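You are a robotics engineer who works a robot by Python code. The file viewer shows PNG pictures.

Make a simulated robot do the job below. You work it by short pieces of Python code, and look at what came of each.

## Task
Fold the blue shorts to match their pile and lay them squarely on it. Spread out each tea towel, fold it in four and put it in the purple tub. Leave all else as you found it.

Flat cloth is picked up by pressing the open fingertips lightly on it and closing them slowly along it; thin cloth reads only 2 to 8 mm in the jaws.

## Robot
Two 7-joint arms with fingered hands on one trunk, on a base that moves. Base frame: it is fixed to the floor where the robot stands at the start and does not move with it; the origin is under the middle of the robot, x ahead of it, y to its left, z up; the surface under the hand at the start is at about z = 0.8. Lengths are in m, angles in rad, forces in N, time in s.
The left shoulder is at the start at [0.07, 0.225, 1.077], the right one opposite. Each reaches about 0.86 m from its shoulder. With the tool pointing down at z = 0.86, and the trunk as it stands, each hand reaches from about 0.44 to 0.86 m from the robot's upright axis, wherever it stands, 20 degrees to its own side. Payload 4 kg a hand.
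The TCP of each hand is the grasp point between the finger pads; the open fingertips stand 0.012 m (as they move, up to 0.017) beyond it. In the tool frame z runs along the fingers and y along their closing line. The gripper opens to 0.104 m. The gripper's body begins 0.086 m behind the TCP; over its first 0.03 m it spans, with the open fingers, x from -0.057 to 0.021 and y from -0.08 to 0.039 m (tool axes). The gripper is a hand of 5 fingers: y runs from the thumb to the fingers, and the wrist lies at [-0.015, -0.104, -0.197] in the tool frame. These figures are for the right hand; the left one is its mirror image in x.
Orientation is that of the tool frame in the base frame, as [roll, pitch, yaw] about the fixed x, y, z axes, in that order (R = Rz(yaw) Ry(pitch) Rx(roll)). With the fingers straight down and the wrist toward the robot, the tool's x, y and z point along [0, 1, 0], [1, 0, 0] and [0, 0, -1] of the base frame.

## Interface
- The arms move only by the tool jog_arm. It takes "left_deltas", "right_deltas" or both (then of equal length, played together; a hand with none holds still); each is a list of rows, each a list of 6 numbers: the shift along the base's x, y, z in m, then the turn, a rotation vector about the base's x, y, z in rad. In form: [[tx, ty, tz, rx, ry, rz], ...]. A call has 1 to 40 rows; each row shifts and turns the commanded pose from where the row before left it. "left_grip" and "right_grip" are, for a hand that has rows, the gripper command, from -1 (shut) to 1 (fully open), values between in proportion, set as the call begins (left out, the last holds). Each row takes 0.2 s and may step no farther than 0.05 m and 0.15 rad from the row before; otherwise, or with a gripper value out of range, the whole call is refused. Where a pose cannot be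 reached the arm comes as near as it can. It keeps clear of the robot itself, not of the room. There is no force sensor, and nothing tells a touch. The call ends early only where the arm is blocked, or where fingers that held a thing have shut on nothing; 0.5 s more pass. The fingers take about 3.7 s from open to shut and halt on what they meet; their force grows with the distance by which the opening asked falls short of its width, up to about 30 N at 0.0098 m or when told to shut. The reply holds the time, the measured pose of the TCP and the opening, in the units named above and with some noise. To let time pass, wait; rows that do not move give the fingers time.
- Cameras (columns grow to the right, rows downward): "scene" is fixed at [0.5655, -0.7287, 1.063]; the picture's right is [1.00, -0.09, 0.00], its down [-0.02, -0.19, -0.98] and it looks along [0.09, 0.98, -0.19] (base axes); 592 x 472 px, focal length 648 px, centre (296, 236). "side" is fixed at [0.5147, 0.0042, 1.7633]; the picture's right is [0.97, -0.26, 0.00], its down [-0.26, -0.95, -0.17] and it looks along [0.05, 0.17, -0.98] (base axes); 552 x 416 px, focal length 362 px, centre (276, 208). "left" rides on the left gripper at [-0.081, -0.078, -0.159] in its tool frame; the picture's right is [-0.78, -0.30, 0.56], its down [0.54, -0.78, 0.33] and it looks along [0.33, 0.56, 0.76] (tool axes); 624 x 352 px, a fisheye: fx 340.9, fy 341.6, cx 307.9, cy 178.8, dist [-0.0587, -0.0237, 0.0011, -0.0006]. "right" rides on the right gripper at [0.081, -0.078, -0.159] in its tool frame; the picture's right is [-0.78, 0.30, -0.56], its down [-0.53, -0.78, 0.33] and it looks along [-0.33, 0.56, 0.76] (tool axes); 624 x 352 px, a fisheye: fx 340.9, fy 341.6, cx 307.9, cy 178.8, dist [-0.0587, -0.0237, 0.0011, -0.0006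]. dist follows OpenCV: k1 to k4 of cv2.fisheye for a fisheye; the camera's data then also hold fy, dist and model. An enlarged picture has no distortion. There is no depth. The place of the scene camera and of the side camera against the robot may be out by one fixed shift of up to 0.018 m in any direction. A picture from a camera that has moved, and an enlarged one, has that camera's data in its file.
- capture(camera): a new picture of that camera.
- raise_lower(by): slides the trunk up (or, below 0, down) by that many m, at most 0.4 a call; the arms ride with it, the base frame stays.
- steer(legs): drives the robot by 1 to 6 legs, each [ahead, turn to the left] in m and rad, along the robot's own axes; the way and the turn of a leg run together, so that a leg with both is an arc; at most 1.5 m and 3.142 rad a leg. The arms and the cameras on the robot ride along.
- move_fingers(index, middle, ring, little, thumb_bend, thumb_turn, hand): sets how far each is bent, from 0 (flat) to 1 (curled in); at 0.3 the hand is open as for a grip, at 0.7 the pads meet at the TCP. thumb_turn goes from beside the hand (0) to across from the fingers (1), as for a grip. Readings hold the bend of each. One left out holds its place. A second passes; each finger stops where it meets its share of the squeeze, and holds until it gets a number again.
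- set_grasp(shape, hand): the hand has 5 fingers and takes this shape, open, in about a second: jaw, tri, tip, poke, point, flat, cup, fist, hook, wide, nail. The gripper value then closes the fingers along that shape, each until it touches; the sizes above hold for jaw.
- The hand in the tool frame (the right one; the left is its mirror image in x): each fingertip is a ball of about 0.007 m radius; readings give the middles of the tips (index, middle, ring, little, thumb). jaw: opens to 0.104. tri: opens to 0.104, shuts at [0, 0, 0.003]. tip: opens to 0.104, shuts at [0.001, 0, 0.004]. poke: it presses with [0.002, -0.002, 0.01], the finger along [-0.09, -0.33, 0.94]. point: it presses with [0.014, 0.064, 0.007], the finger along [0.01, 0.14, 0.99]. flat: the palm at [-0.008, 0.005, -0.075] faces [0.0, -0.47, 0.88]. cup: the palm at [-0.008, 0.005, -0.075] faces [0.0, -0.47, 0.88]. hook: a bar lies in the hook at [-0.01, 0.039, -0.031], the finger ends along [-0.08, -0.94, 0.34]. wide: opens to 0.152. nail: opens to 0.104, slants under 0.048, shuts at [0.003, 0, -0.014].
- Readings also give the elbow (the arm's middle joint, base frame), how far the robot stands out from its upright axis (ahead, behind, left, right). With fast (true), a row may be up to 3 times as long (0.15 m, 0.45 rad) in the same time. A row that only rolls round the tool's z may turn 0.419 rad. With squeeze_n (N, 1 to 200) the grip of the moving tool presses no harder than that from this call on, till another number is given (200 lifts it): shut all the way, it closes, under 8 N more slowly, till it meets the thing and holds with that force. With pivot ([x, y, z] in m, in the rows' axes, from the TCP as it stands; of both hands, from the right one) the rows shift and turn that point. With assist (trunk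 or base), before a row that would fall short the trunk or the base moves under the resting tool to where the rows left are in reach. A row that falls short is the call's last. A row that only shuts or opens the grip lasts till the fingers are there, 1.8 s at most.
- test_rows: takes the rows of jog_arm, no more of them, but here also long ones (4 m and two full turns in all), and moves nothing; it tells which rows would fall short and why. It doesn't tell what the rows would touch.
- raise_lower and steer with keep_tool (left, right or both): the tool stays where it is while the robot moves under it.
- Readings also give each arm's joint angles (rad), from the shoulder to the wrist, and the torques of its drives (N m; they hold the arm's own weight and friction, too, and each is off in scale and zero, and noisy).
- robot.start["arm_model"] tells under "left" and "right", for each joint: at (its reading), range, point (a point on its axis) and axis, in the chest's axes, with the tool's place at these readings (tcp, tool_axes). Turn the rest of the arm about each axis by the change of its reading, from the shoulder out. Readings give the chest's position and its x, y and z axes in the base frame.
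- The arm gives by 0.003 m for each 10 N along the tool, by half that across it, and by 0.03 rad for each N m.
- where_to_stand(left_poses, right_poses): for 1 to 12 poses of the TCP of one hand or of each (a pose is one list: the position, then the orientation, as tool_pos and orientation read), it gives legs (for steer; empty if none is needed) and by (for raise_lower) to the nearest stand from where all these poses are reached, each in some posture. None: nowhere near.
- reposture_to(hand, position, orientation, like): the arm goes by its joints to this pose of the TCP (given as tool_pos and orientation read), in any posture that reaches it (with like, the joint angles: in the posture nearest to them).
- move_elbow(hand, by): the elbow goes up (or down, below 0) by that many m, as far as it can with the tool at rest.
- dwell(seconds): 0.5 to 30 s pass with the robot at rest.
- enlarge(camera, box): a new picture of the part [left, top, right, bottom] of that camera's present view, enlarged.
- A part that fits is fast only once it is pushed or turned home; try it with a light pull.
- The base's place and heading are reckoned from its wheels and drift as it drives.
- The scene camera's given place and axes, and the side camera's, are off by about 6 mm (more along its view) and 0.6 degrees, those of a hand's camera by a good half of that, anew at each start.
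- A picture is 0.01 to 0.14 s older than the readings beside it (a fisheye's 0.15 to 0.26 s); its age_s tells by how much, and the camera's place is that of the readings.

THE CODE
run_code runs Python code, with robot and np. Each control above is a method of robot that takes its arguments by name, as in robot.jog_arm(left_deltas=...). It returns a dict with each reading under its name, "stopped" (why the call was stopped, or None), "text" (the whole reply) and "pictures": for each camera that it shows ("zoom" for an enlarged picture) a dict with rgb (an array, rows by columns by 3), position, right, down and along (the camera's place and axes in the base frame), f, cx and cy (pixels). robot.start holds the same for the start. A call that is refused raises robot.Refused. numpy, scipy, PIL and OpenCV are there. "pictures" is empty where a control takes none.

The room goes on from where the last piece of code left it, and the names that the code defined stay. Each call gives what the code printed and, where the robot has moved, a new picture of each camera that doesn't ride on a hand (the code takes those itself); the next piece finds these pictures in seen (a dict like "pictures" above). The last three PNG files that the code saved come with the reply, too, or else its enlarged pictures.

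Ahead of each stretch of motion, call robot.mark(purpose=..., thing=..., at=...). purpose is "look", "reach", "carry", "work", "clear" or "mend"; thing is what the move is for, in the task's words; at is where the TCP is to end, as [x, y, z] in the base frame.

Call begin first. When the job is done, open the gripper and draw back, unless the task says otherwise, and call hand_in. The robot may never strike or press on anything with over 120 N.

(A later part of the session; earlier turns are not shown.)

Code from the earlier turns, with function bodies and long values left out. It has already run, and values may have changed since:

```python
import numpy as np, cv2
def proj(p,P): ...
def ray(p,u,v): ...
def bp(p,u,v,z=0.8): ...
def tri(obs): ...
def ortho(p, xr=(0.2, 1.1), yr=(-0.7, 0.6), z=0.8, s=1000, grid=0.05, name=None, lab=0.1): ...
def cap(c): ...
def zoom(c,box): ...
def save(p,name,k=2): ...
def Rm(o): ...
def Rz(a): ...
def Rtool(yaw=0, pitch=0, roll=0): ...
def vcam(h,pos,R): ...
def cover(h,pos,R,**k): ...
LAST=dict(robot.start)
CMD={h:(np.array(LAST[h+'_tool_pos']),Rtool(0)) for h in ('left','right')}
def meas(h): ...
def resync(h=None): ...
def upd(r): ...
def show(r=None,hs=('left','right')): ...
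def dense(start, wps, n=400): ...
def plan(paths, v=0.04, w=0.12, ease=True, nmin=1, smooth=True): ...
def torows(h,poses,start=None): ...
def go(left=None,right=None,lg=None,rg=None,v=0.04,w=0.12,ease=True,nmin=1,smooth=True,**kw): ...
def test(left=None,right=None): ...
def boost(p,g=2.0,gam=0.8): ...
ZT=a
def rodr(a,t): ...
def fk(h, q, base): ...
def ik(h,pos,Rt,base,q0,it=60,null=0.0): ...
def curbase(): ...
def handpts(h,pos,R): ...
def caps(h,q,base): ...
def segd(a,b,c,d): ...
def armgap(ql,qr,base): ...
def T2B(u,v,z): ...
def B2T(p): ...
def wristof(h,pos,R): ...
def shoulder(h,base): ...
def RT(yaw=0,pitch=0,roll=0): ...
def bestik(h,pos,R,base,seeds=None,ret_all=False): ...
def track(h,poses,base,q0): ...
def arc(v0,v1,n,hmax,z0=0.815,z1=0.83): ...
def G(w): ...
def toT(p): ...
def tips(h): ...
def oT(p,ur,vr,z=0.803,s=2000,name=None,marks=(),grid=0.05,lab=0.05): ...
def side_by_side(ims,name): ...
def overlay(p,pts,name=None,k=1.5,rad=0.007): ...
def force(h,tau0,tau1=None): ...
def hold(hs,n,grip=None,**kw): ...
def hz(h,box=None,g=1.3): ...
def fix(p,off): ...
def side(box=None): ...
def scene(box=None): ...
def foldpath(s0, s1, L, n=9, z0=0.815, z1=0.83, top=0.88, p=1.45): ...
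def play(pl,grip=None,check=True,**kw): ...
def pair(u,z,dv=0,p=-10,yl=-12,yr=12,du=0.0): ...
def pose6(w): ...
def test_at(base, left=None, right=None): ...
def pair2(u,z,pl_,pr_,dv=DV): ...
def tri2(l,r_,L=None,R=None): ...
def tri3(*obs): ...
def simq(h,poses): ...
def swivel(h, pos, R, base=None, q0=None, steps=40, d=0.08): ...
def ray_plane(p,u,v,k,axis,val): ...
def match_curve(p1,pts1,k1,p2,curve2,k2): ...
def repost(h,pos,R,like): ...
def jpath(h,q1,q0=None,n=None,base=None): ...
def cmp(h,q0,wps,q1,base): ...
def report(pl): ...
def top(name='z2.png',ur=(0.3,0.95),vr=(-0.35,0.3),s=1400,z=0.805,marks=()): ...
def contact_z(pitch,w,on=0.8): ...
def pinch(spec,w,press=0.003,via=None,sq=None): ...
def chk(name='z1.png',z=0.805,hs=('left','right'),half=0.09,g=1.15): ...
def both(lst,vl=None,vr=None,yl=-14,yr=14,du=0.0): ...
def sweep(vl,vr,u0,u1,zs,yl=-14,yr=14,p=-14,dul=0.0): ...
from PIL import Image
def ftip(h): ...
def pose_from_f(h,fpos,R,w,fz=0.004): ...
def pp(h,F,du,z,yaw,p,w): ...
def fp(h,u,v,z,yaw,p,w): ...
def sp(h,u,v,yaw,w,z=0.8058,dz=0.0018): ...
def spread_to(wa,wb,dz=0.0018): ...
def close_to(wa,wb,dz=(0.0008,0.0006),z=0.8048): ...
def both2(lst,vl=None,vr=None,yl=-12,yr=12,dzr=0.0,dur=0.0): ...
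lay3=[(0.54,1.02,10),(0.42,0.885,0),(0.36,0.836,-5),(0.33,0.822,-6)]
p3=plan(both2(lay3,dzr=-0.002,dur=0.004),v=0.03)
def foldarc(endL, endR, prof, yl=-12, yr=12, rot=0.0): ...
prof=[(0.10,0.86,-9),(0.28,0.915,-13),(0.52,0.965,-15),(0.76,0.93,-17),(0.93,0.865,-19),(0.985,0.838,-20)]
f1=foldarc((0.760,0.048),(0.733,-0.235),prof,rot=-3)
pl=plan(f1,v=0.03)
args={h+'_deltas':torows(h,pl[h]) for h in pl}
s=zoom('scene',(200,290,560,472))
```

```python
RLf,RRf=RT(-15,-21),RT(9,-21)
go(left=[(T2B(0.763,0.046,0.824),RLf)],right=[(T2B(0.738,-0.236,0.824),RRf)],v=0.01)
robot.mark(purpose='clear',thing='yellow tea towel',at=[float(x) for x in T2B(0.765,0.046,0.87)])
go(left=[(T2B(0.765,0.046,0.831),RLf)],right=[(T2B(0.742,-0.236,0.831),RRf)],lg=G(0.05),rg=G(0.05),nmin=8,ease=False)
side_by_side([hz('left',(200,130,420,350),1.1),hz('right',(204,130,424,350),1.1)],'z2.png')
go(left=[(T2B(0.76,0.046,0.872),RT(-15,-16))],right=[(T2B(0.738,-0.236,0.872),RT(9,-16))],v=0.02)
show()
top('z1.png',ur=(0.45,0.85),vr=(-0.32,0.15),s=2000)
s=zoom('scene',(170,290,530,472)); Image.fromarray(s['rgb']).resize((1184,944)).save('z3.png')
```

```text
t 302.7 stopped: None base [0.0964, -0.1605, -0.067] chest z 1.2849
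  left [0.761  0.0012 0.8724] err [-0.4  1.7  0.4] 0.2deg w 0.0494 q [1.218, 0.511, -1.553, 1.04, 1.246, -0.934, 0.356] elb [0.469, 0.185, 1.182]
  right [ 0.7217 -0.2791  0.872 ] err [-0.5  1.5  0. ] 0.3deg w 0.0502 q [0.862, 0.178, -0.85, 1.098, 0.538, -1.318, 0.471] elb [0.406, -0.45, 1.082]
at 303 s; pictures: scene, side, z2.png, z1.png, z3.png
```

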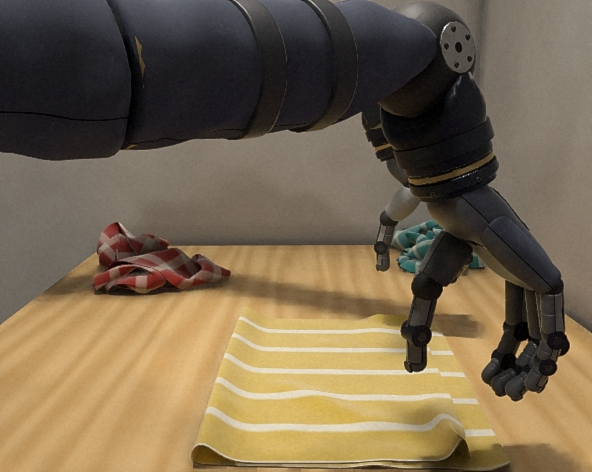

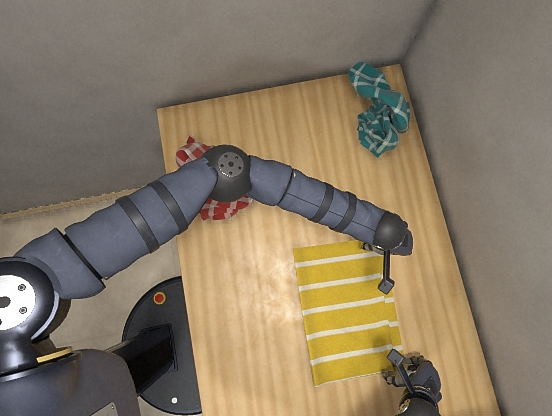

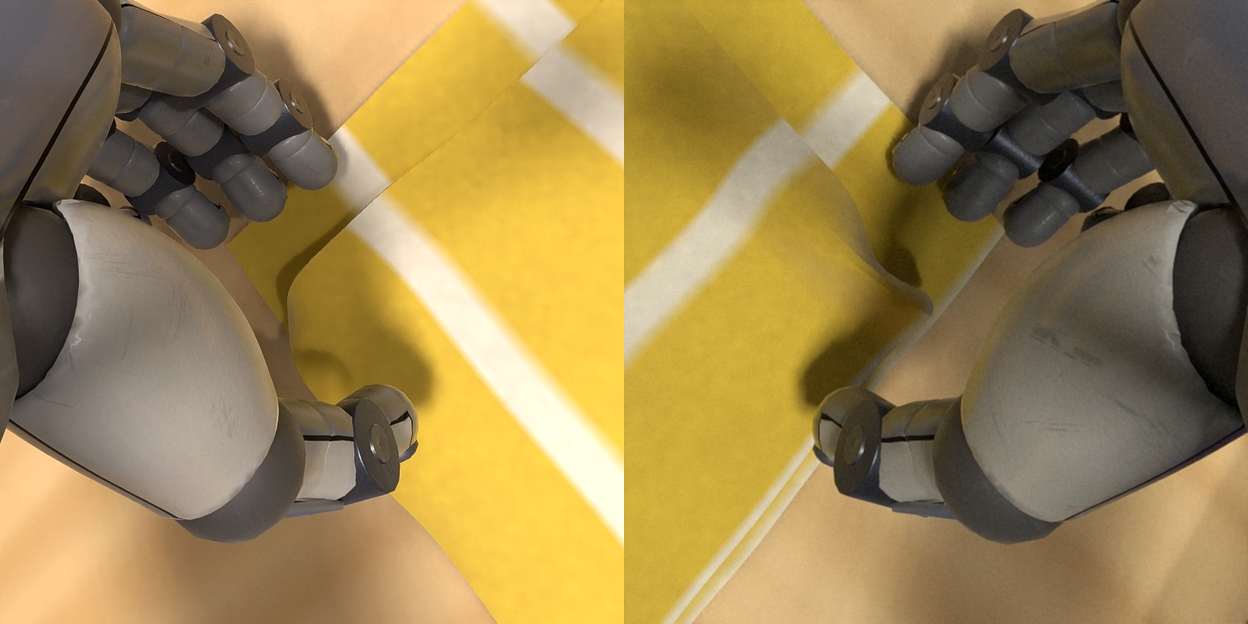

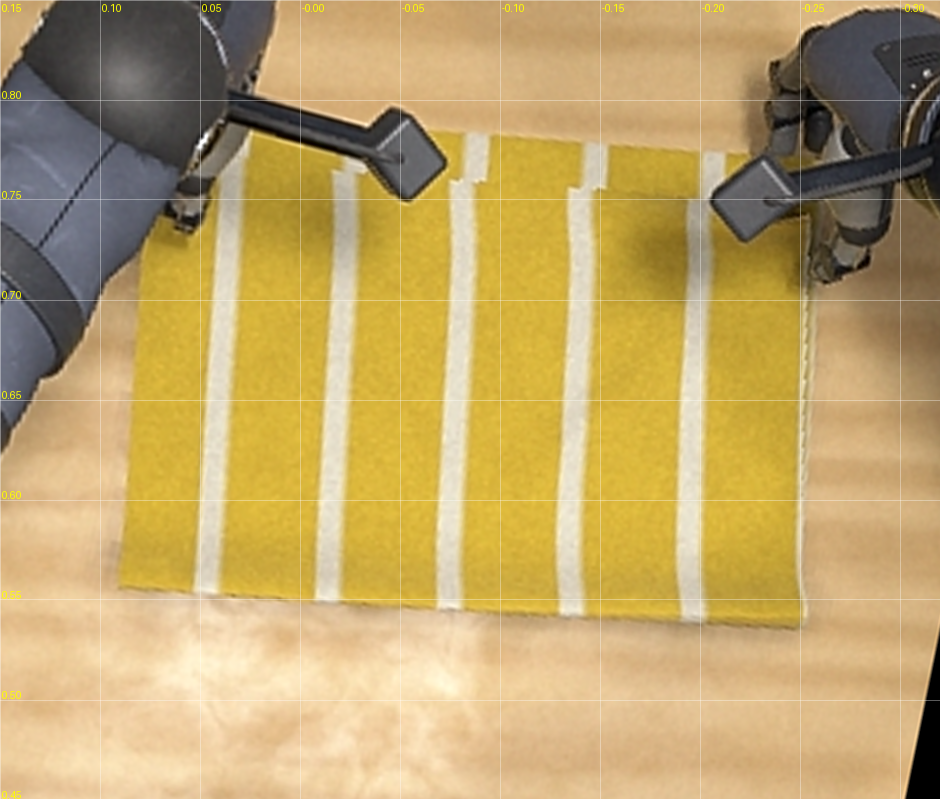

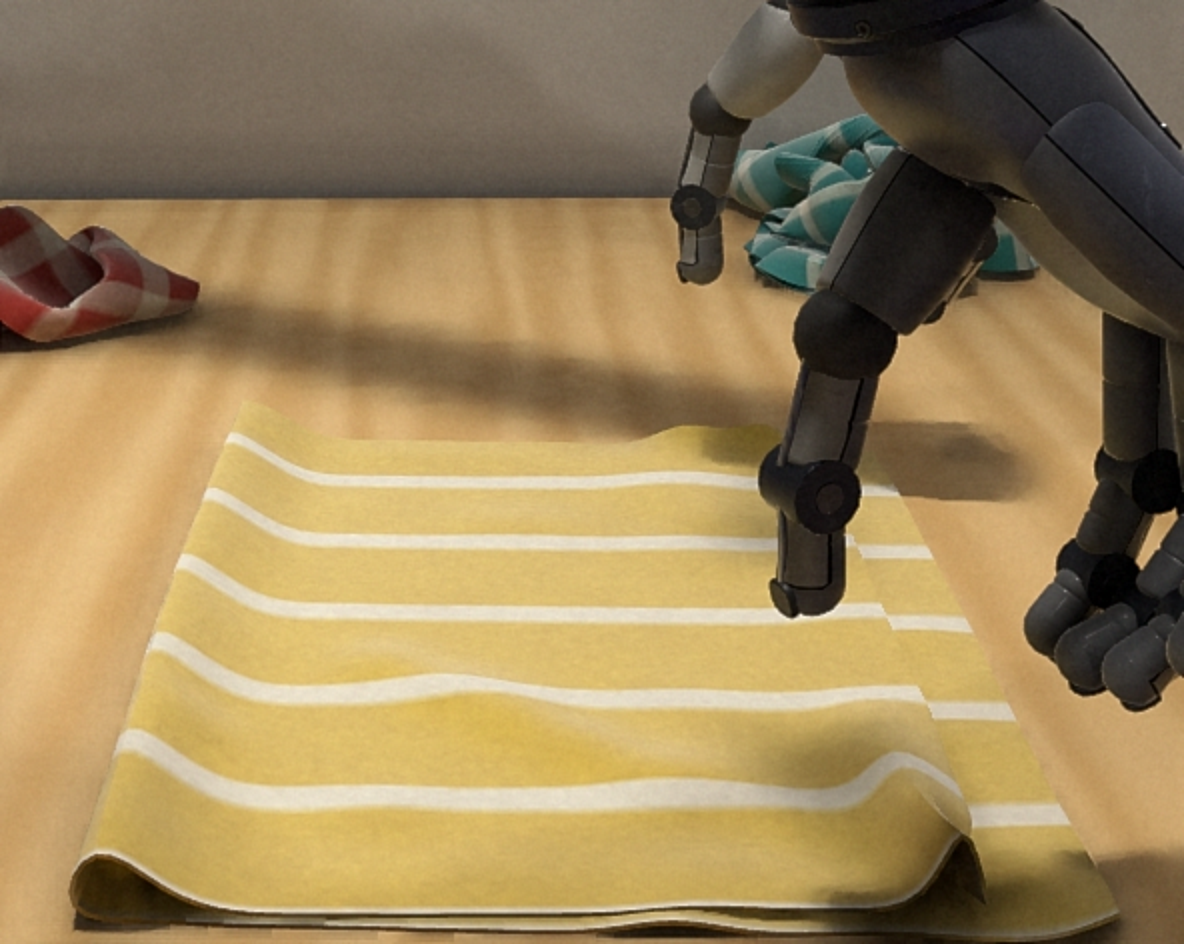

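```python
side_by_side([overlay(boost(cap('left'),1.1,1.0),[],k=1.0),overlay(boost(cap('right'),1.1,1.0),[],k=1.0)],'z1.png')
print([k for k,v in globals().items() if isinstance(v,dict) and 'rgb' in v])
```

```text
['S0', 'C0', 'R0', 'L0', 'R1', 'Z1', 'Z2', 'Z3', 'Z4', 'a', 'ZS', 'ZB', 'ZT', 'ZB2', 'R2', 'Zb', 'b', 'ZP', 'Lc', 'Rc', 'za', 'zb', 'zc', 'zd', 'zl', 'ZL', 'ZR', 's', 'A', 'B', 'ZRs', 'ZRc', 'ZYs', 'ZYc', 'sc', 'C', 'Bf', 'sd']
at 303 s; pictures: z1.png
```

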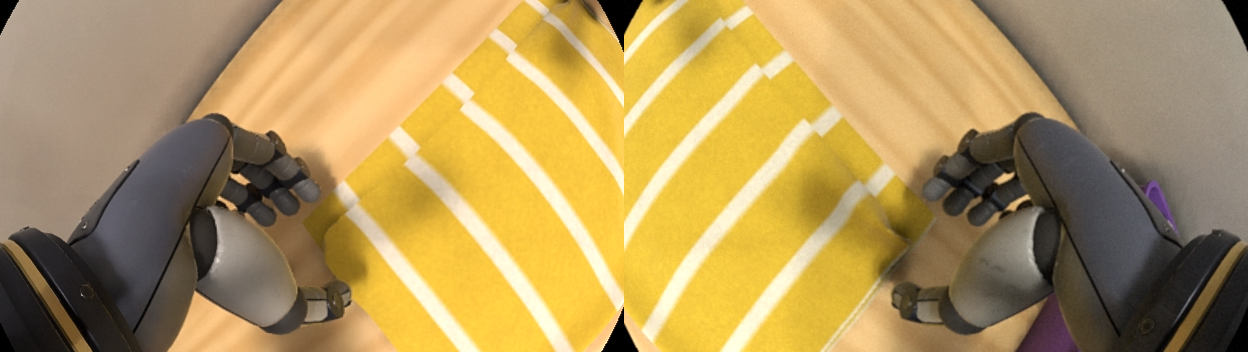

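```python
import cv2
for k in ['S0','C0','R0','L0','R1','Z1','Z2','Z3','Z4','ZS','ZB','ZT','ZB2','R2','Zb','ZP','Lc','Rc','za','zb','zc','zd','zl','ZL','ZR']:
    p=globals()[k]; hsv=cv2.cvtColor(np.ascontiguousarray(p['rgb']),cv2.COLOR_RGB2HSV); m=(hsv[...,0]>125)&(hsv[...,0]<155)&(hsv[...,1]>80)&(hsv[...,2]>40)
    if m.mean()>0.003: print(k,p['rgb'].shape,round(m.mean(),3),B2T(p['position']).round(2))
```

```text
R1 (352, 624, 3) 0.091 [ 0.48 -0.28  1.28]
Z1 (624, 624, 3) 0.022 [ 0.48 -0.28  1.28]
Z2 (624, 624, 3) 0.011 [ 0.48 -0.28  1.28]
Z4 (624, 624, 3) 0.108 [ 0.48 -0.28  1.28]
ZT (624, 624, 3) 0.347 [ 0.48 -0.28  1.28]
R2 (352, 624, 3) 0.091 [ 0.48 -0.28  1.38]
ZP (624, 624, 3) 0.012 [ 0.48 -0.28  1.38]
ZL (624, 624, 3) 0.032 [ 0.65 -0.22  1.09]
at 303 s; pictures: none, as the robot has not moved
```

```python
Image.fromarray(ZT['rgb']).resize((936,936)).save('z1.png')
side_by_side([oT(boost(ZT,1.3,0.8),(0.6,1.02),(-0.8,-0.35),z=0.804,s=1400),oT(boost(ZT,1.3,0.8),(0.6,1.02),(-0.8,-0.35),z=0.88,s=1400)],'z2.png')
```

```text
at 303 s; pictures: z1.png, z2.png
```

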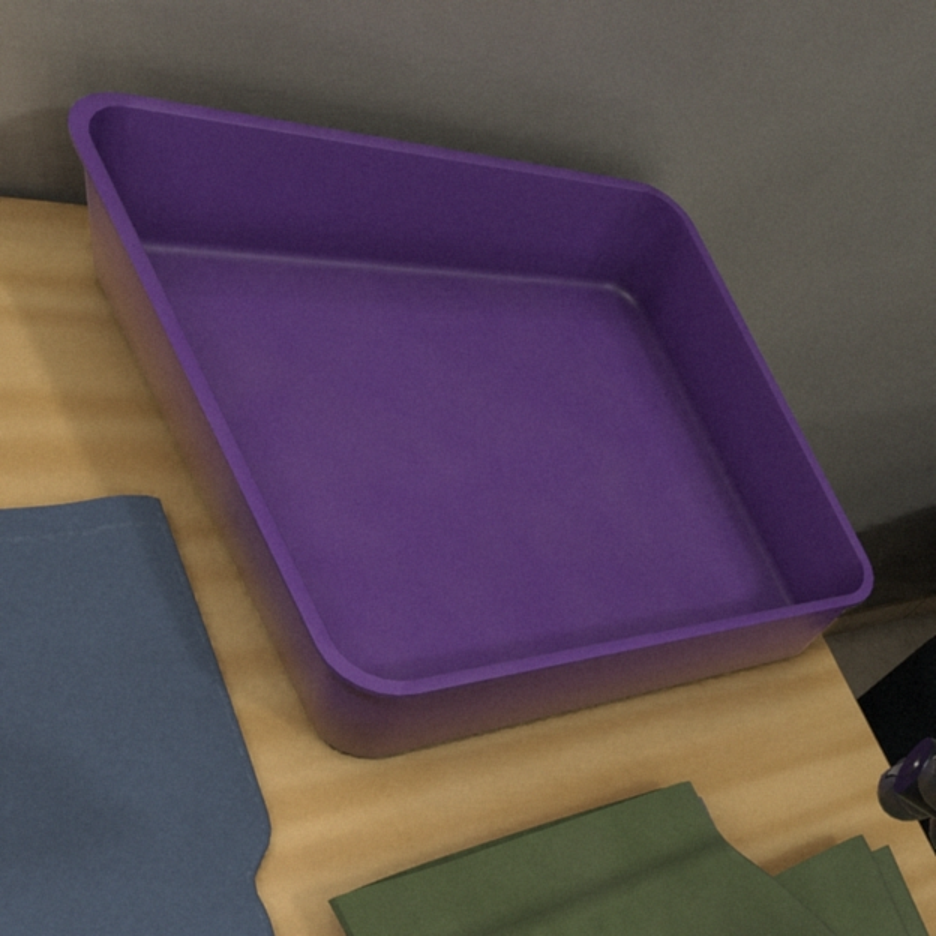

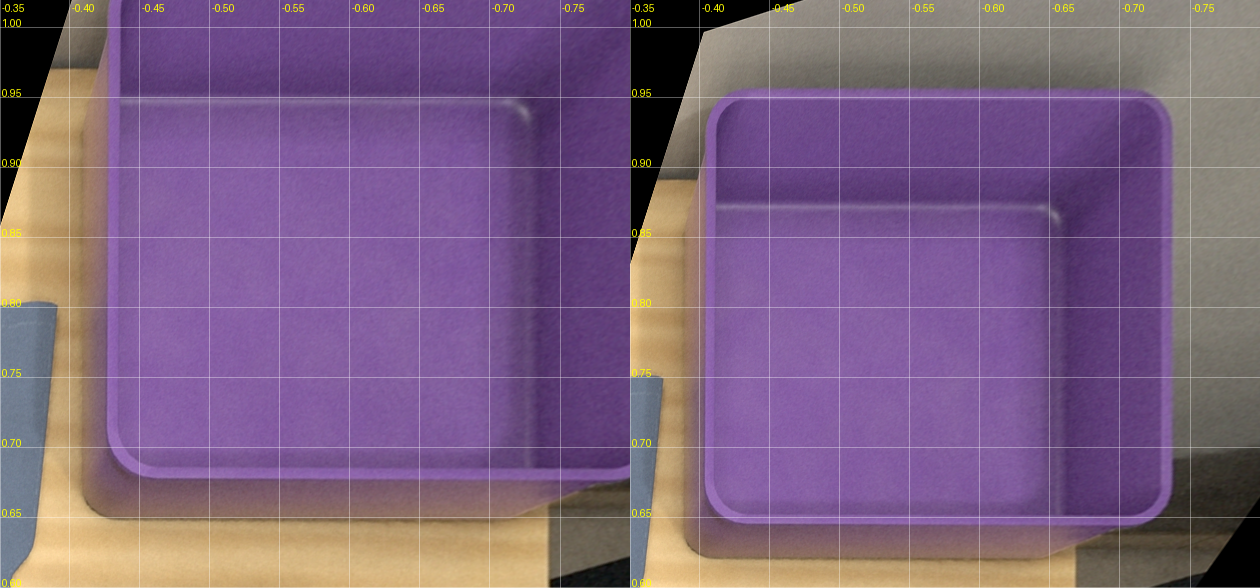

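```python
def pairE(lst,pl=0,pr=0,rl=0,rr=0,yl=-93,yr=87):
    # (du,dv,z,pitchL,pitchR) from the pinch places
    return {'left':[(T2B(PLf[0]+du,PLf[1]+dv,z),RT(yl,a,rl)) for du,dv,z,a,b in lst],'right':[(T2B(PRn[0]+du,PRn[1]+dv,z),RT(yr,b,rr)) for du,dv,z,a,b in lst]}
PLf=(0.738,-0.091); PRn=(0.572,-0.083)
for rl in (0,-6,6):
    ap={'left':[(T2B(0.745,0.0,0.885),RT(-50,-8,rl/2)),(T2B(PLf[0],PLf[1],0.85),RT(-93,0,rl))],'right':[(T2B(0.64,-0.20,0.885),RT(45,-8)),(T2B(PRn[0],PRn[1],0.855),RT(87,0))]}
    rest=pairE([(0,0,0.812,0,0),(-0.02,0.0,0.90,0,0),(-0.07,0.03,0.995,0,0),(-0.10,-0.02,0.965,-5,5),(-0.10,-0.10,0.90,-12,12),(-0.10,-0.165,0.83,-20,20)],rl=rl)
    print(rl); report(plan(ap)); report(plan({h:ap[h]+rest[h][:1] for h in ap})); report(plan({h:ap[h]+rest[h] for h in ap}))
```

```text
0
left 13 rows; ikerr 0.0001 elbow end [0.48 0.1  1.15] minz 1.15 max v 0.22 wrist minz 1.05 q end [ 1.12  0.14 -1.3   0.49  1.86 -1.15 -1.52] margin [1.75 0.54 1.02 0.45 1.   0.85 1.48] max step 0.19
right 13 rows; ikerr 0.0003 elbow end [ 0.4  -0.44  1.04] minz 1.04 max v -0.44 wrist minz 1.05 q end [ 0.71  0.22 -1.07  1.45  1.08 -1.1  -0.62] margin [1.84 0.62 1.49 0.89 1.79 0.68 2.38] max step 0.13
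span [0.163 0.279] gap 0.05
left 14 rows; ikerr 0.005 elbow end [0.47 0.05 1.14] minz 1.14 max v 0.22 wrist minz 1.01 q end [ 1.09  0.01 -1.26  0.21  1.88 -1.15 -1.7 ] margin [1.75 0.41 1.02 0.18 0.98 0.84 1.3 ] max step 0.29
right 14 rows; ikerr 0.0 elbow end [ 0.39 -0.43  1.04] minz 1.04 max v -0.43 wrist minz 1.01 q end [ 0.67  0.2  -1.1   1.34  1.08 -1.02 -0.71] margin [1.83 0.6  1.47 0.9  1.78 0.68 2.29] max step 0.15
span [0.16  0.279] gap 0.046
left 26 rows; ikerr 0.0002 elbow end [0.47 0.   1.15] minz 1.14 max v 0.24 wrist minz 1.02 q end [ 1.14 -0.14 -1.62  0.76  1.47 -1.05 -0.74] margin [1.72 0.27 0.94 0.25 0.98 0.83 1.35] max step 0.3
right 26 rows; ikerr 0.0002 elbow end [ 0.25 -0.61  1.06] minz 1.04 max v -0.43 wrist minz 0.98 q end [ 0.26  0.81 -0.86  1.79  1.69 -0.79 -1.27] margin [1.41 0.61 1.48 0.45 1.17 0.65 1.73] max step 0.27
span [0.16  0.279] gap 0.046
-6
left 13 rows; ikerr 0.0105 elbow end [0.48 0.03 1.17] minz 1.15 max v 0.22 wrist minz 1.05 q end [ 1.18 -0.07 -1.27  0.04  1.91 -1.32 -1.69] margin [1.75 0.33 1.02 0.   0.95 0.69 1.31] max step 0.41
right 13 rows; ikerr 0.0003 elbow end [ 0.4  -0.44  1.04] minz 1.04 max v -0.44 wrist minz 1.05 q end [ 0.71  0.22 -1.07  1.45  1.08 -1.1  -0.62] margin [1.84 0.62 1.49 0.89 1.79 0.68 2.38] max step 0.13
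span [0.163 0.279] gap 0.06
left 14 rows; ikerr 0.0247 elbow end [0.47 0.03 1.15] minz 1.15 max v 0.22 wrist minz 1.01 q end [ 1.12 -0.06 -1.29  0.07  1.93 -1.26 -1.71] margin [1.75 0.34 1.02 0.03 0.94 0.72 1.29] max step 0.45
right 14 rows; ikerr 0.0 elbow end [ 0.39 -0.43  1.04] minz 1.04 max v -0.43 wrist minz 1.01 q end [ 0.67  0.2  -1.1   1.34  1.08 -1.02 -0.71] margin [1.83 0.6  1.47 0.9  1.78 0.68 2.29] max step 0.15
span [0.16  0.279] gap 0.051
left 26 rows; ikerr 0.095 elbow end [ 0.44 -0.08  1.16] minz 1.15 max v 0.22 wrist minz 1.03 q end [ 1.13 -0.4  -1.56  0.03  1.78 -1.18 -1.25] margin [1.59 0.   1.   0.   0.92 0.36 1.31] max step 0.45
right 26 rows; ikerr 0.0002 elbow end [ 0.25 -0.61  1.06] minz 1.04 max v -0.43 wrist minz 0.98 q end [ 0.26  0.81 -0.86  1.79  1.69 -0.79 -1.27] margin [1.41 0.61 1.48 0.45 1.17 0.65 1.73] max step 0.27
span [0.16  0.279] gap 0.055
6
left 13 rows; ikerr 0.0003 elbow end [0.47 0.13 1.14] minz 1.14 max v 0.23 wrist minz 1.05 q end [ 1.09  0.26 -1.33  0.74  1.82 -1.01 -1.45] margin [1.75 0.66 1.02 0.7  1.04 0.99 1.55] max step 0.18
right 13 rows; ikerr 0.0003 elbow end [ 0.4  -0.44  1.04] minz 1.04 max v -0.44 wrist minz 1.05 q end [ 0.71  0.22 -1.07  1.45  1.08 -1.1  -0.62] margin [1.84 0.62 1.49 0.89 1.79 0.68 2.38] max step 0.13
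span [0.163 0.279] gap 0.037
left 14 rows; ikerr 0.0003 elbow end [0.46 0.11 1.13] minz 1.13 max v 0.23 wrist minz 1.01 q end [ 1.05  0.17 -1.31  0.55  1.85 -1.01 -1.59] margin [1.75 0.57 1.02 0.51 1.01 1.   1.41] max step 0.2
right 14 rows; ikerr 0.0 elbow end [ 0.39 -0.43  1.04] minz 1.04 max v -0.43 wrist minz 1.01 q end [ 0.67  0.2  -1.1   1.34  1.08 -1.02 -0.71] margin [1.83 0.6  1.47 0.9  1.78 0.68 2.29] max step 0.15
span [0.16  0.279] gap 0.034
left 26 rows; ikerr 0.0003 elbow end [0.47 0.02 1.15] minz 1.13 max v 0.25 wrist minz 1.03 q end [ 1.15 -0.08 -1.67  0.91  1.36 -0.98 -0.65] margin [1.71 0.32 0.9  0.61 1.03 0.94 1.48] max step 0.21
right 26 rows; ikerr 0.0002 elbow end [ 0.25 -0.61  1.06] minz 1.04 max v -0.43 wrist minz 0.98 q end [ 0.26  0.81 -0.86  1.79  1.69 -0.79 -1.27] margin [1.41 0.61 1.47 0.45 1.17 0.65 1.73] max step 0.27
span [0.16  0.279] gap 0.034
at 303 s; pictures: none, as the robot has not moved
```

```python
ap={'left':[(T2B(0.745,-0.01,0.882),RT(-52,-7,3)),(T2B(PLf[0],PLf[1],0.85),RT(-93,1,6))],'right':[(T2B(0.64,-0.20,0.885),RT(45,-7)),(T2B(PRn[0],PRn[1],0.855),RT(87,1))]}
pl=plan(ap,v=0.035,w=0.13); report(pl)
robot.mark(purpose='reach',thing='yellow tea towel',at=[float(x) for x in T2B(PLf[0],PLf[1],0.812)])
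play(pl); show()
chk('z2.png',half=0.09,z=0.806)
top('z1.png',ur=(0.45,0.85),vr=(-0.32,0.15),s=2000,marks=[B2T(t) for h in ('left','right') for t in tips(h)])
```

```text
left 12 rows; ikerr 0.0 elbow end [0.47 0.14 1.14] minz 1.14 max v 0.22 wrist minz 1.05 q end [ 1.08  0.26 -1.32  0.73  1.84 -1.02 -1.47] margin [1.75 0.66 1.02 0.7  1.02 0.99 1.54] max step 0.2
right 12 rows; ikerr 0.0 elbow end [ 0.39 -0.44  1.04] minz 1.04 max v -0.44 wrist minz 1.05 q end [ 0.71  0.23 -1.07  1.45  1.09 -1.08 -0.63] margin [1.83 0.62 1.49 0.89 1.77 0.68 2.37] max step 0.14
span [0.162 0.278] gap 0.04
t 305.7 stopped: None base [0.0964, -0.1605, -0.067] chest z 1.2854
  left [ 0.7308 -0.134   0.8502] err [-0.3  1.9  0.2] 0.3deg w 0.0494 q [1.072, 0.257, -1.29, 0.726, 1.81, -1.035, -1.466] elb [0.472, 0.106, 1.135]
  right [ 0.5659 -0.1156  0.8547] err [ 0.   2.2 -0.3] 0.3deg w 0.05 q [0.7, 0.223, -1.065, 1.45, 1.077, -1.087, -0.632] elb [0.365, -0.46, 1.043]
at 306 s; pictures: scene, side, z2.png, z1.png
```

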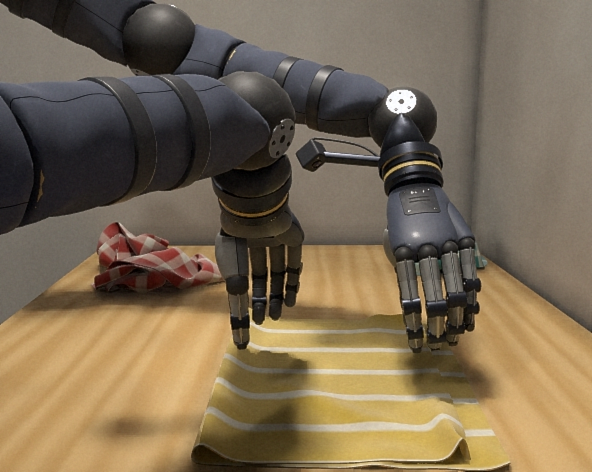

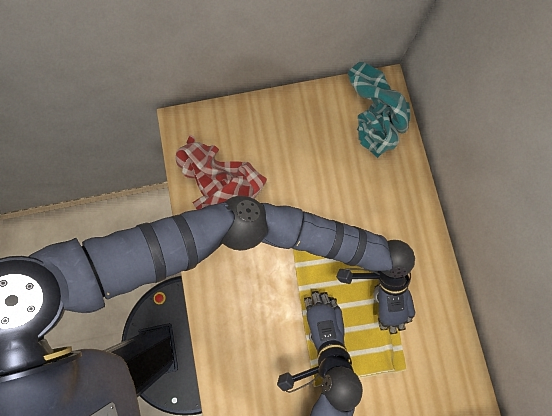

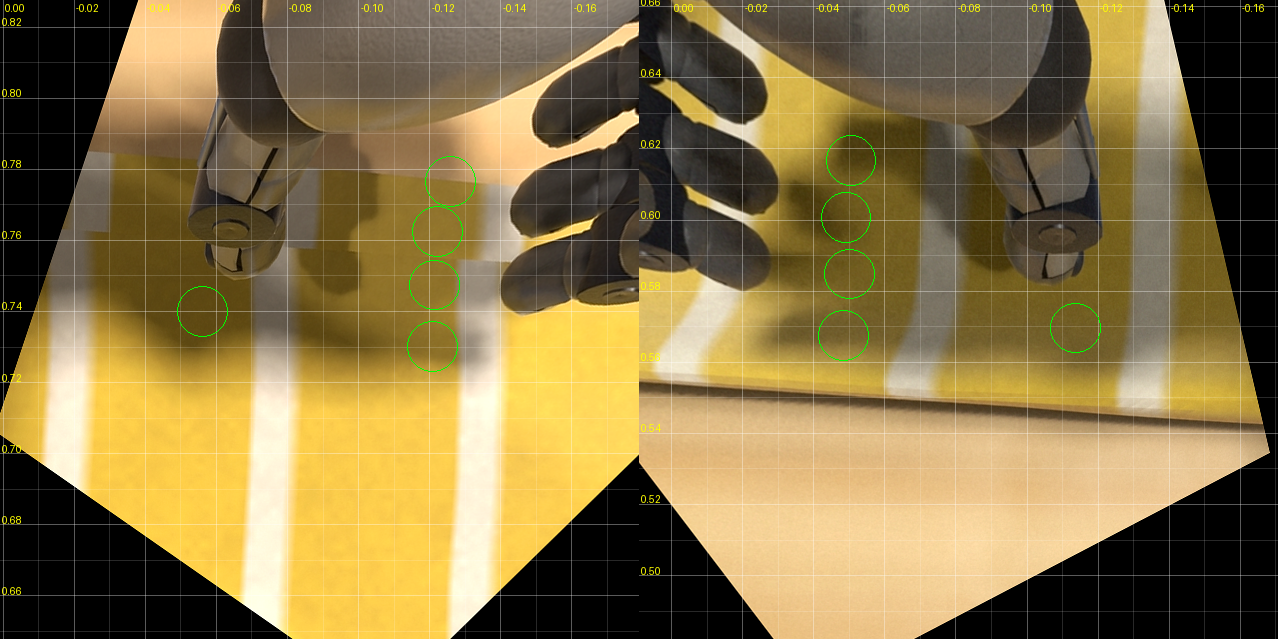

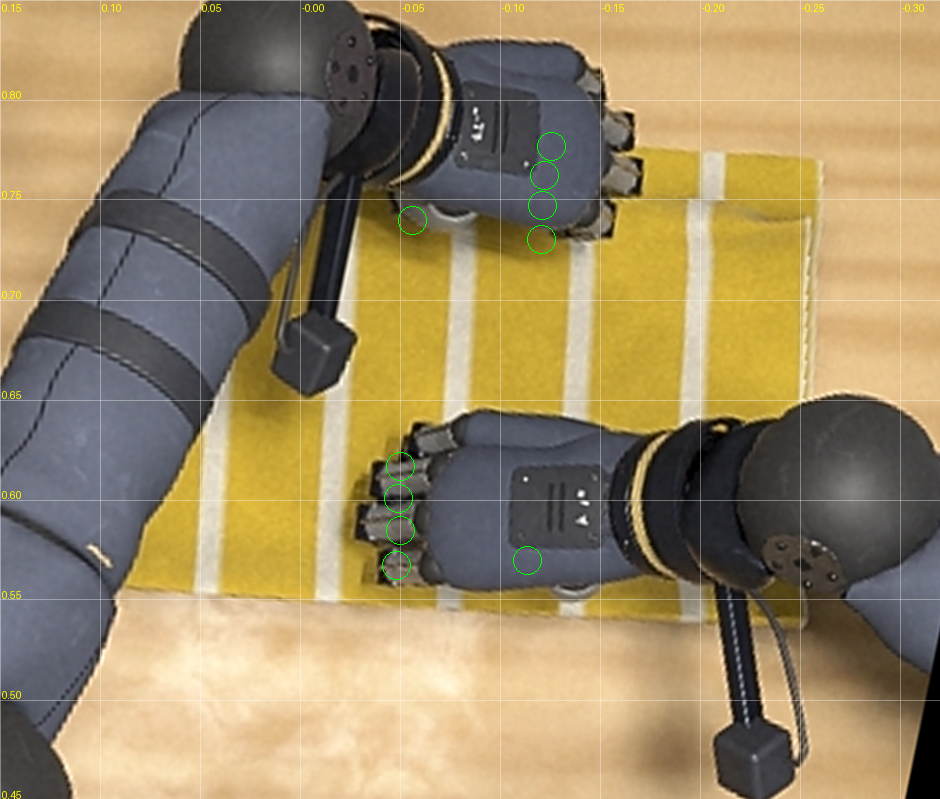

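```python
PLf=(0.738,-0.089); PRn=(0.573,-0.084)
RLe,RRe=RT(-93,1,6),RT(87,1)
go(left=[(T2B(*PLf,0.828),RLe),(T2B(*PLf,0.8118),RLe)],right=[(T2B(*PRn,0.828),RRe),(T2B(*PRn,0.8115),RRe)],v=0.015)
for h in ('left','right'): print(h, round(float(meas(h)[0][2]-CMD[h][0][2])*1000,1), np.round([B2T(t) for t in tips(h)],4).tolist())
play({'left':[(T2B(*PLf,0.8118),RLe)],'right':[(T2B(*PRn,0.8115),RRe)]},{'left':-1,'right':-1},check=False)
show()
for h in ('left','right'): print(h, np.round(LAST[h+'_fingertips'],4).tolist())
side_by_side([hz('left',(200,130,420,350),1.1),hz('right',(204,130,424,350),1.1)],'z2.png')
s=zoom('scene',(170,280,530,472)); Image.fromarray(s['rgb']).resize((1184,944)).save('z3.png')
```

```text
left 1.0 [[0.7294, -0.1191, 0.8081], [0.7468, -0.1197, 0.8103], [0.7618, -0.1206, 0.8161], [0.776, -0.124, 0.8301], [0.7383, -0.0549, 0.811]]
right 2.3 [[0.5682, -0.0491, 0.8101], [0.5856, -0.0509, 0.8101], [0.6014, -0.0499, 0.8148], [0.6175, -0.0513, 0.8259], [0.5716, -0.1154, 0.8105]]
t 309.5 stopped: None base [0.0964, -0.1605, -0.067] chest z 1.2854
  left [ 0.7304 -0.133   0.8147] err [-0.8  0.9  2.9] 0.1deg w 0.0 q [1.031, 0.173, -1.25, 0.545, 1.822, -1.028, -1.609] elb [0.468, 0.079, 1.122]
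  right [ 0.5668 -0.1157  0.8148] err [-0.   3.1  3.3] 0.3deg w 0.0 q [0.661, 0.197, -1.077, 1.34, 1.082, -1.011, -0.724] elb [0.357, -0.45, 1.033]
left [[-0.006, 0.0046, 0.0039], [0.0114, 0.0061, 0.0045], [0.0274, 0.0, 0.0006], [0.0434, 0.0019, -0.0126], [0.0007, -0.0115, 0.0036]]
right [[0.0063, 0.004, 0.0043], [-0.0105, 0.0011, 0.0058], [-0.0277, -0.0003, 0.0], [-0.043, 0.0011, -0.0121], [0.0006, -0.0115, 0.0029]]
at 310 s; pictures: scene, side, z2.png, z3.png
```

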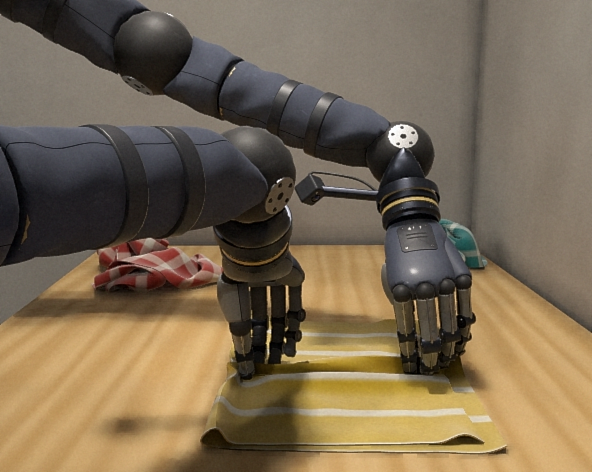

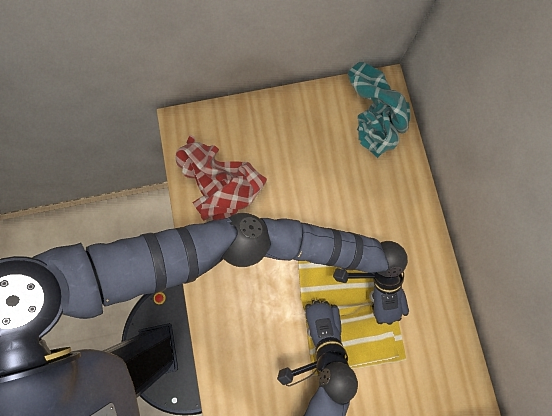

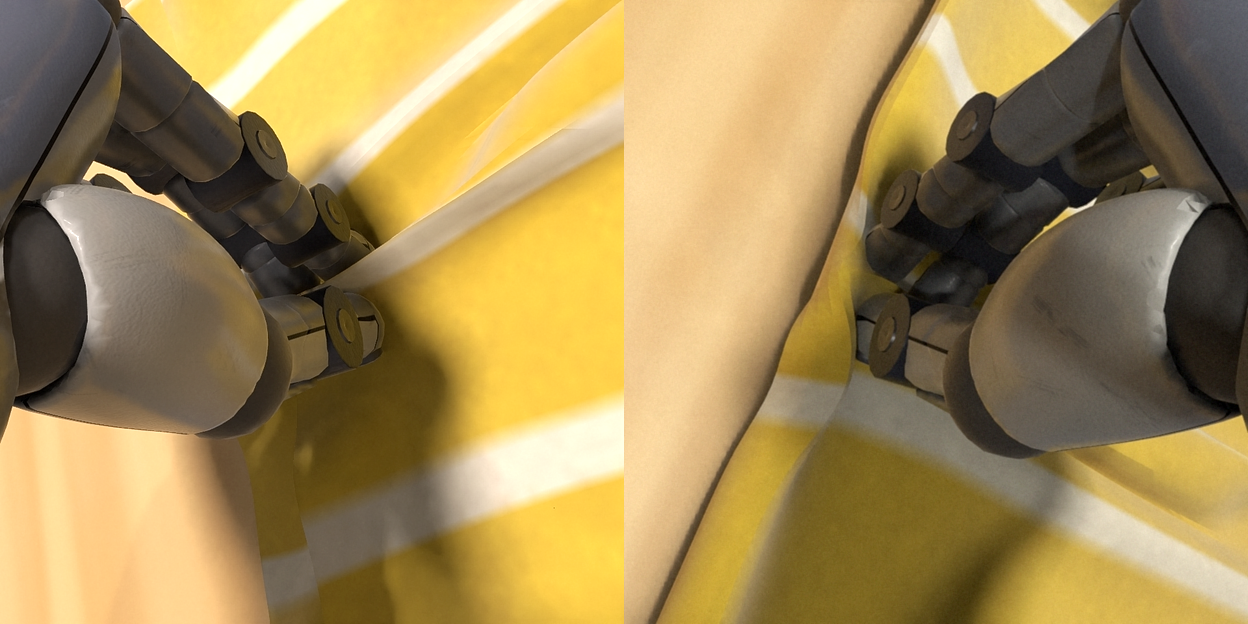

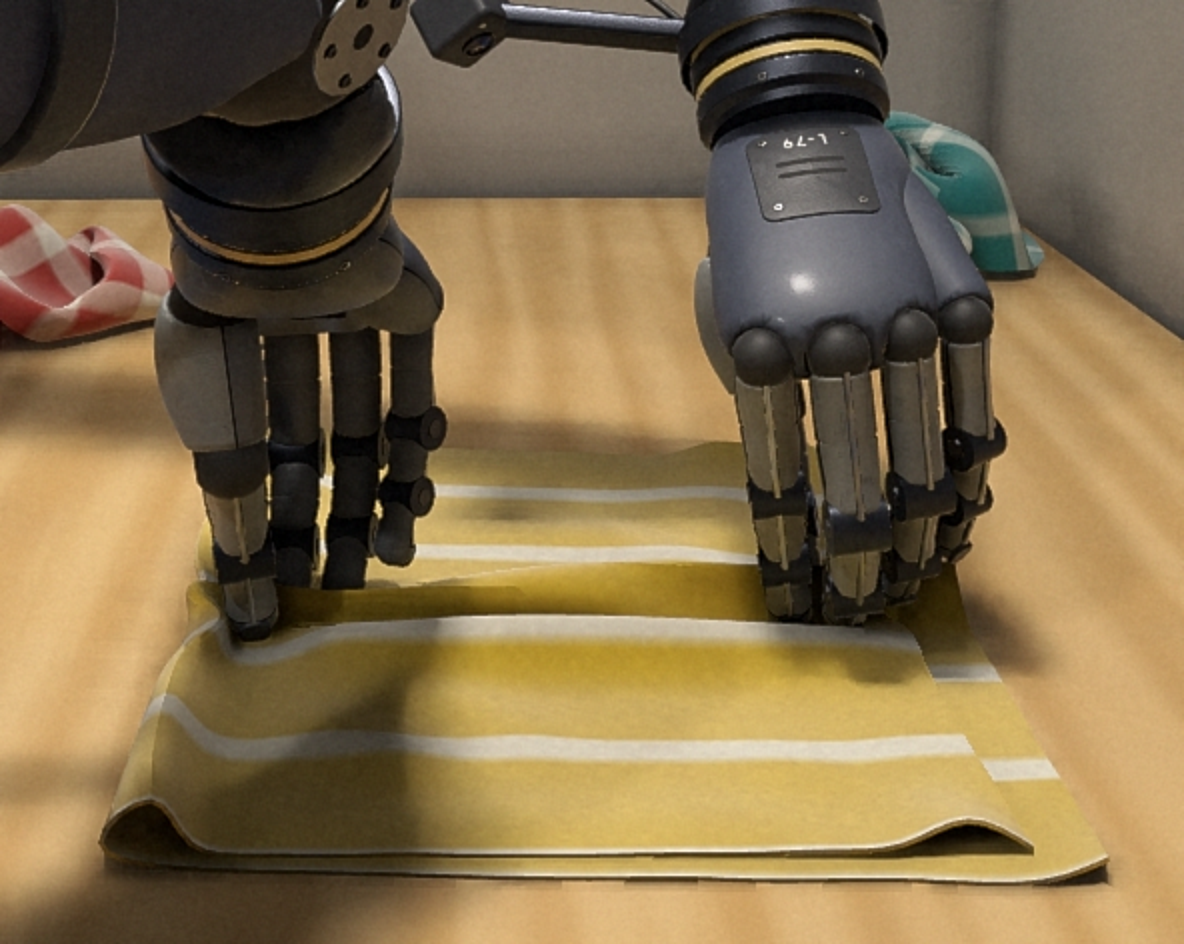

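```python
l1=pairE([(-0.003,0.0,0.84,1,1),(-0.012,0.003,0.875,0,0)],rl=6)
robot.mark(purpose='work',thing='yellow tea towel',at=[float(x) for x in T2B(PLf[0]-0.1,PLf[1]-0.165,0.83)])
play(plan(l1,v=0.02)); show()
side_by_side([hz('left',(200,130,420,350),1.1),hz('right',(204,130,424,350),1.1)],'z2.png')
s=zoom('scene',(170,270,530,472)); Image.fromarray(s['rgb']).resize((1184,944)).save('z3.png')
top('z1.png',ur=(0.45,0.85),vr=(-0.32,0.15),s=2000)
```

```text
t 311.2 stopped: None base [0.0964, -0.1605, -0.067] chest z 1.2844
  left [ 0.7198 -0.1283  0.8751] err [0.4 1.9 0.1] 0.2deg w 0.0 q [1.105, 0.356, -1.342, 0.929, 1.789, -1.014, -1.328] elb [0.471, 0.138, 1.147]
  right [ 0.5554 -0.1137  0.875 ] err [0.4 1.4 0. ] 0.4deg w 0.0 q [0.714, 0.232, -1.063, 1.532, 1.052, -1.148, -0.55] elb [0.368, -0.463, 1.045]
at 312 s; pictures: scene, side, z2.png, z3.png, z1.png
```

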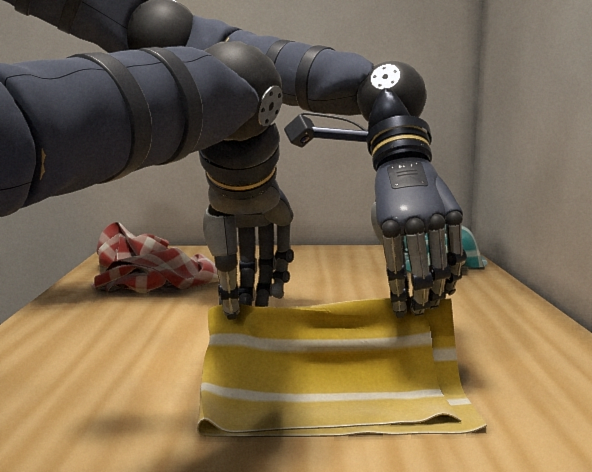

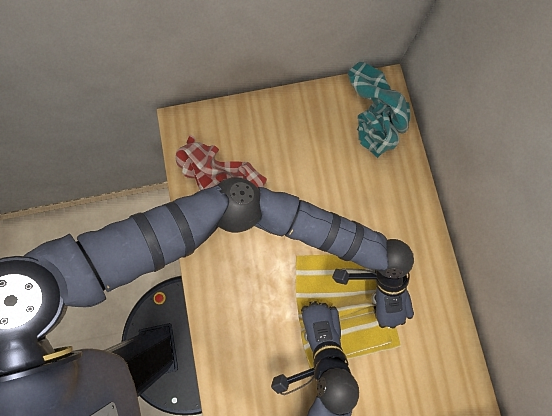

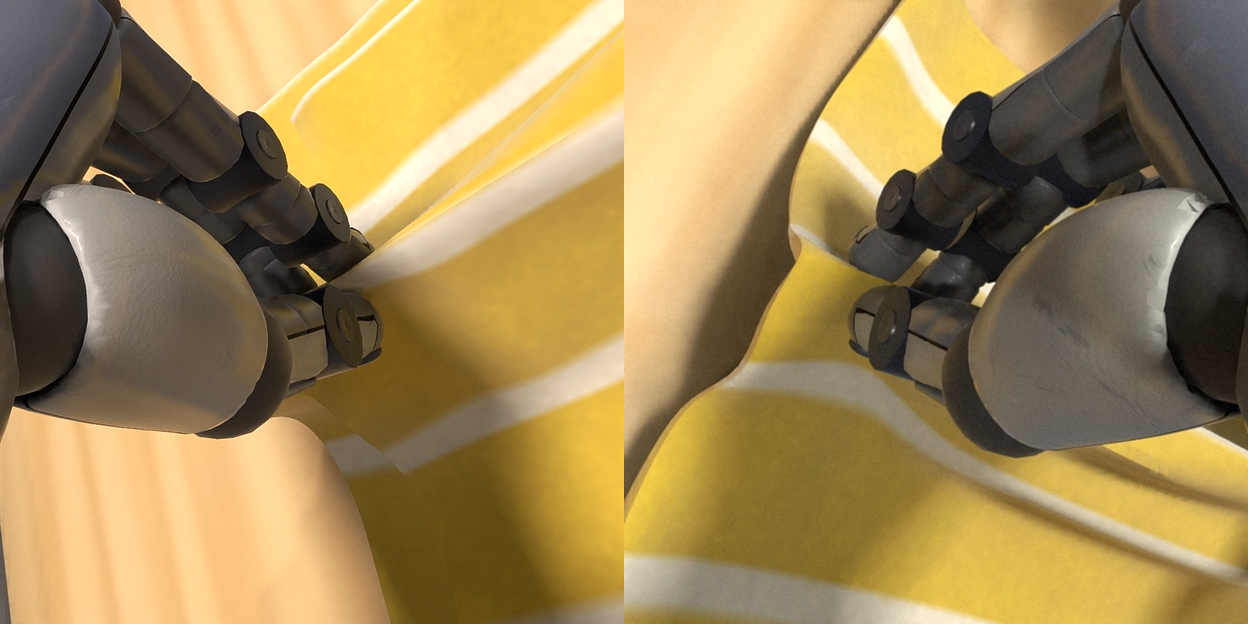

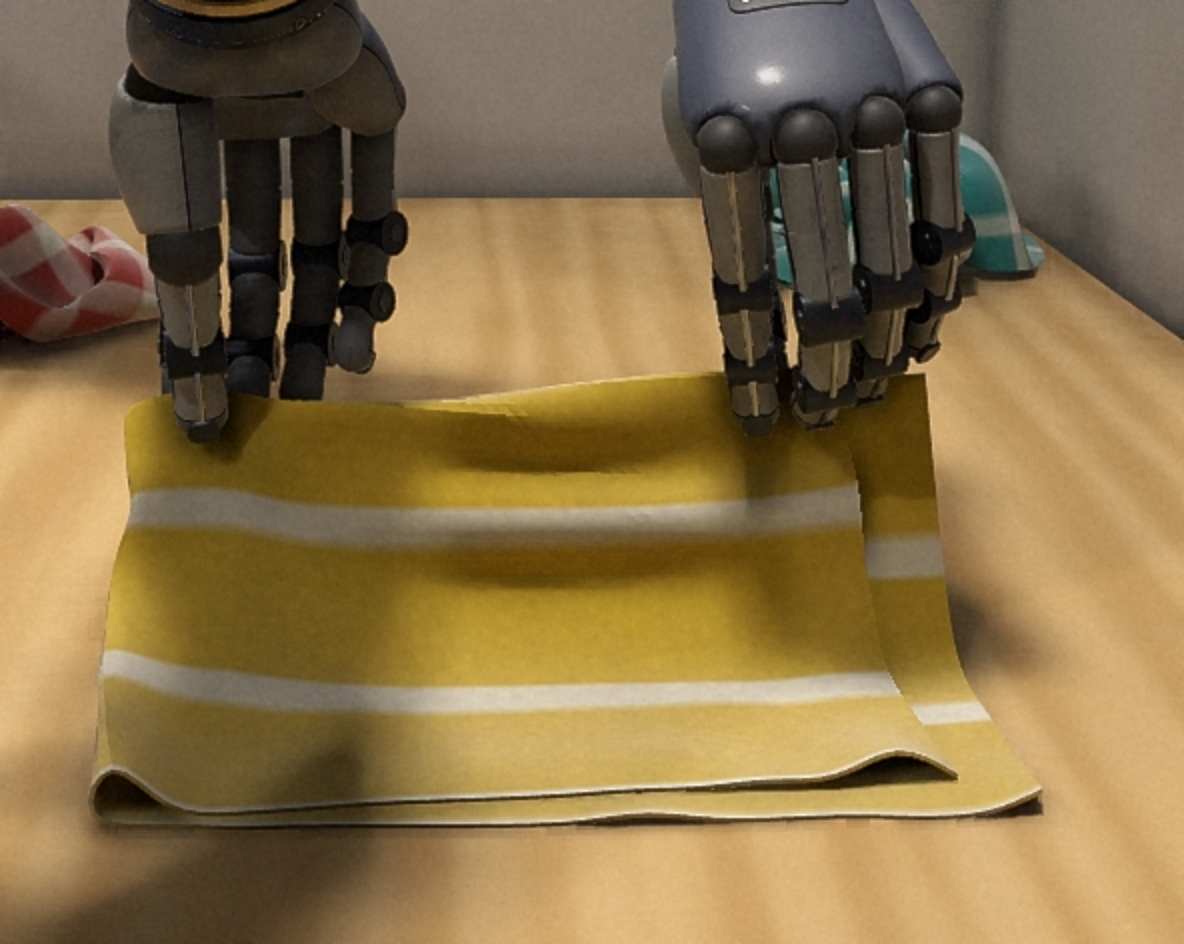

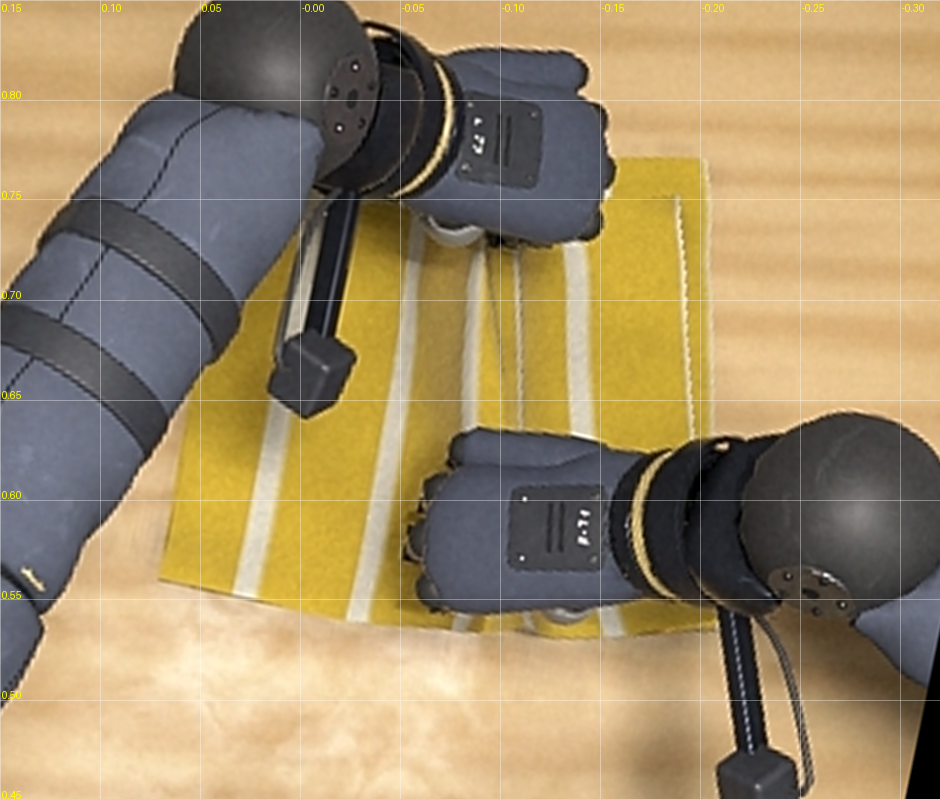

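```python
l2=pairE([(-0.04,0.015,0.95,0,0),(-0.07,0.04,1.005,0,0)],rl=6)
pl=plan(l2,v=0.025); report(pl); play(pl); show()
side_by_side([overlay(boost(cap('left'),1.1,1.0),[],k=1.0),overlay(boost(cap('right'),1.1,1.0),[],k=1.0)],'z1.png')
s=scene((130,140,430,420)); Image.fromarray(s['rgb']).resize((1184,944)).save('z3.png')
```

```text
left 7 rows; ikerr 0.0002 elbow end [0.43 0.26 1.2 ] minz 1.15 max v 0.26 wrist minz 1.09 q end [ 1.25  0.68 -1.33  1.49  1.77 -1.1  -0.98] margin [1.72 0.79 1.21 0.96 1.08 0.91 1.72] max step 0.11
right 7 rows; ikerr 0.0002 elbow end [ 0.43 -0.42  1.07] minz 1.05 max v -0.42 wrist minz 1.09 q end [ 0.84  0.17 -1.04  1.86  1.02 -1.41 -0.18] margin [1.87 0.57 1.51 0.66 1.81 0.6  2.48] max step 0.07
span [0.165 0.165] gap 0.042
t 314.2 stopped: None base [0.0964, -0.1605, -0.067] chest z 1.2852
  left [ 0.663  -0.0882  1.0052] err [-0.8  1.5  0.2] 0.1deg w 0.0 q [1.246, 0.681, -1.328, 1.494, 1.772, -1.103, -0.981] elb [0.449, 0.235, 1.204]
  right [ 0.4995 -0.0727  1.005 ] err [0.1 1.9 0. ] 0.4deg w 0.0 q [0.85, 0.166, -1.054, 1.848, 1.028, -1.396, -0.169] elb [0.402, -0.443, 1.076]
at 315 s; pictures: scene, side, z1.png, z3.png
```

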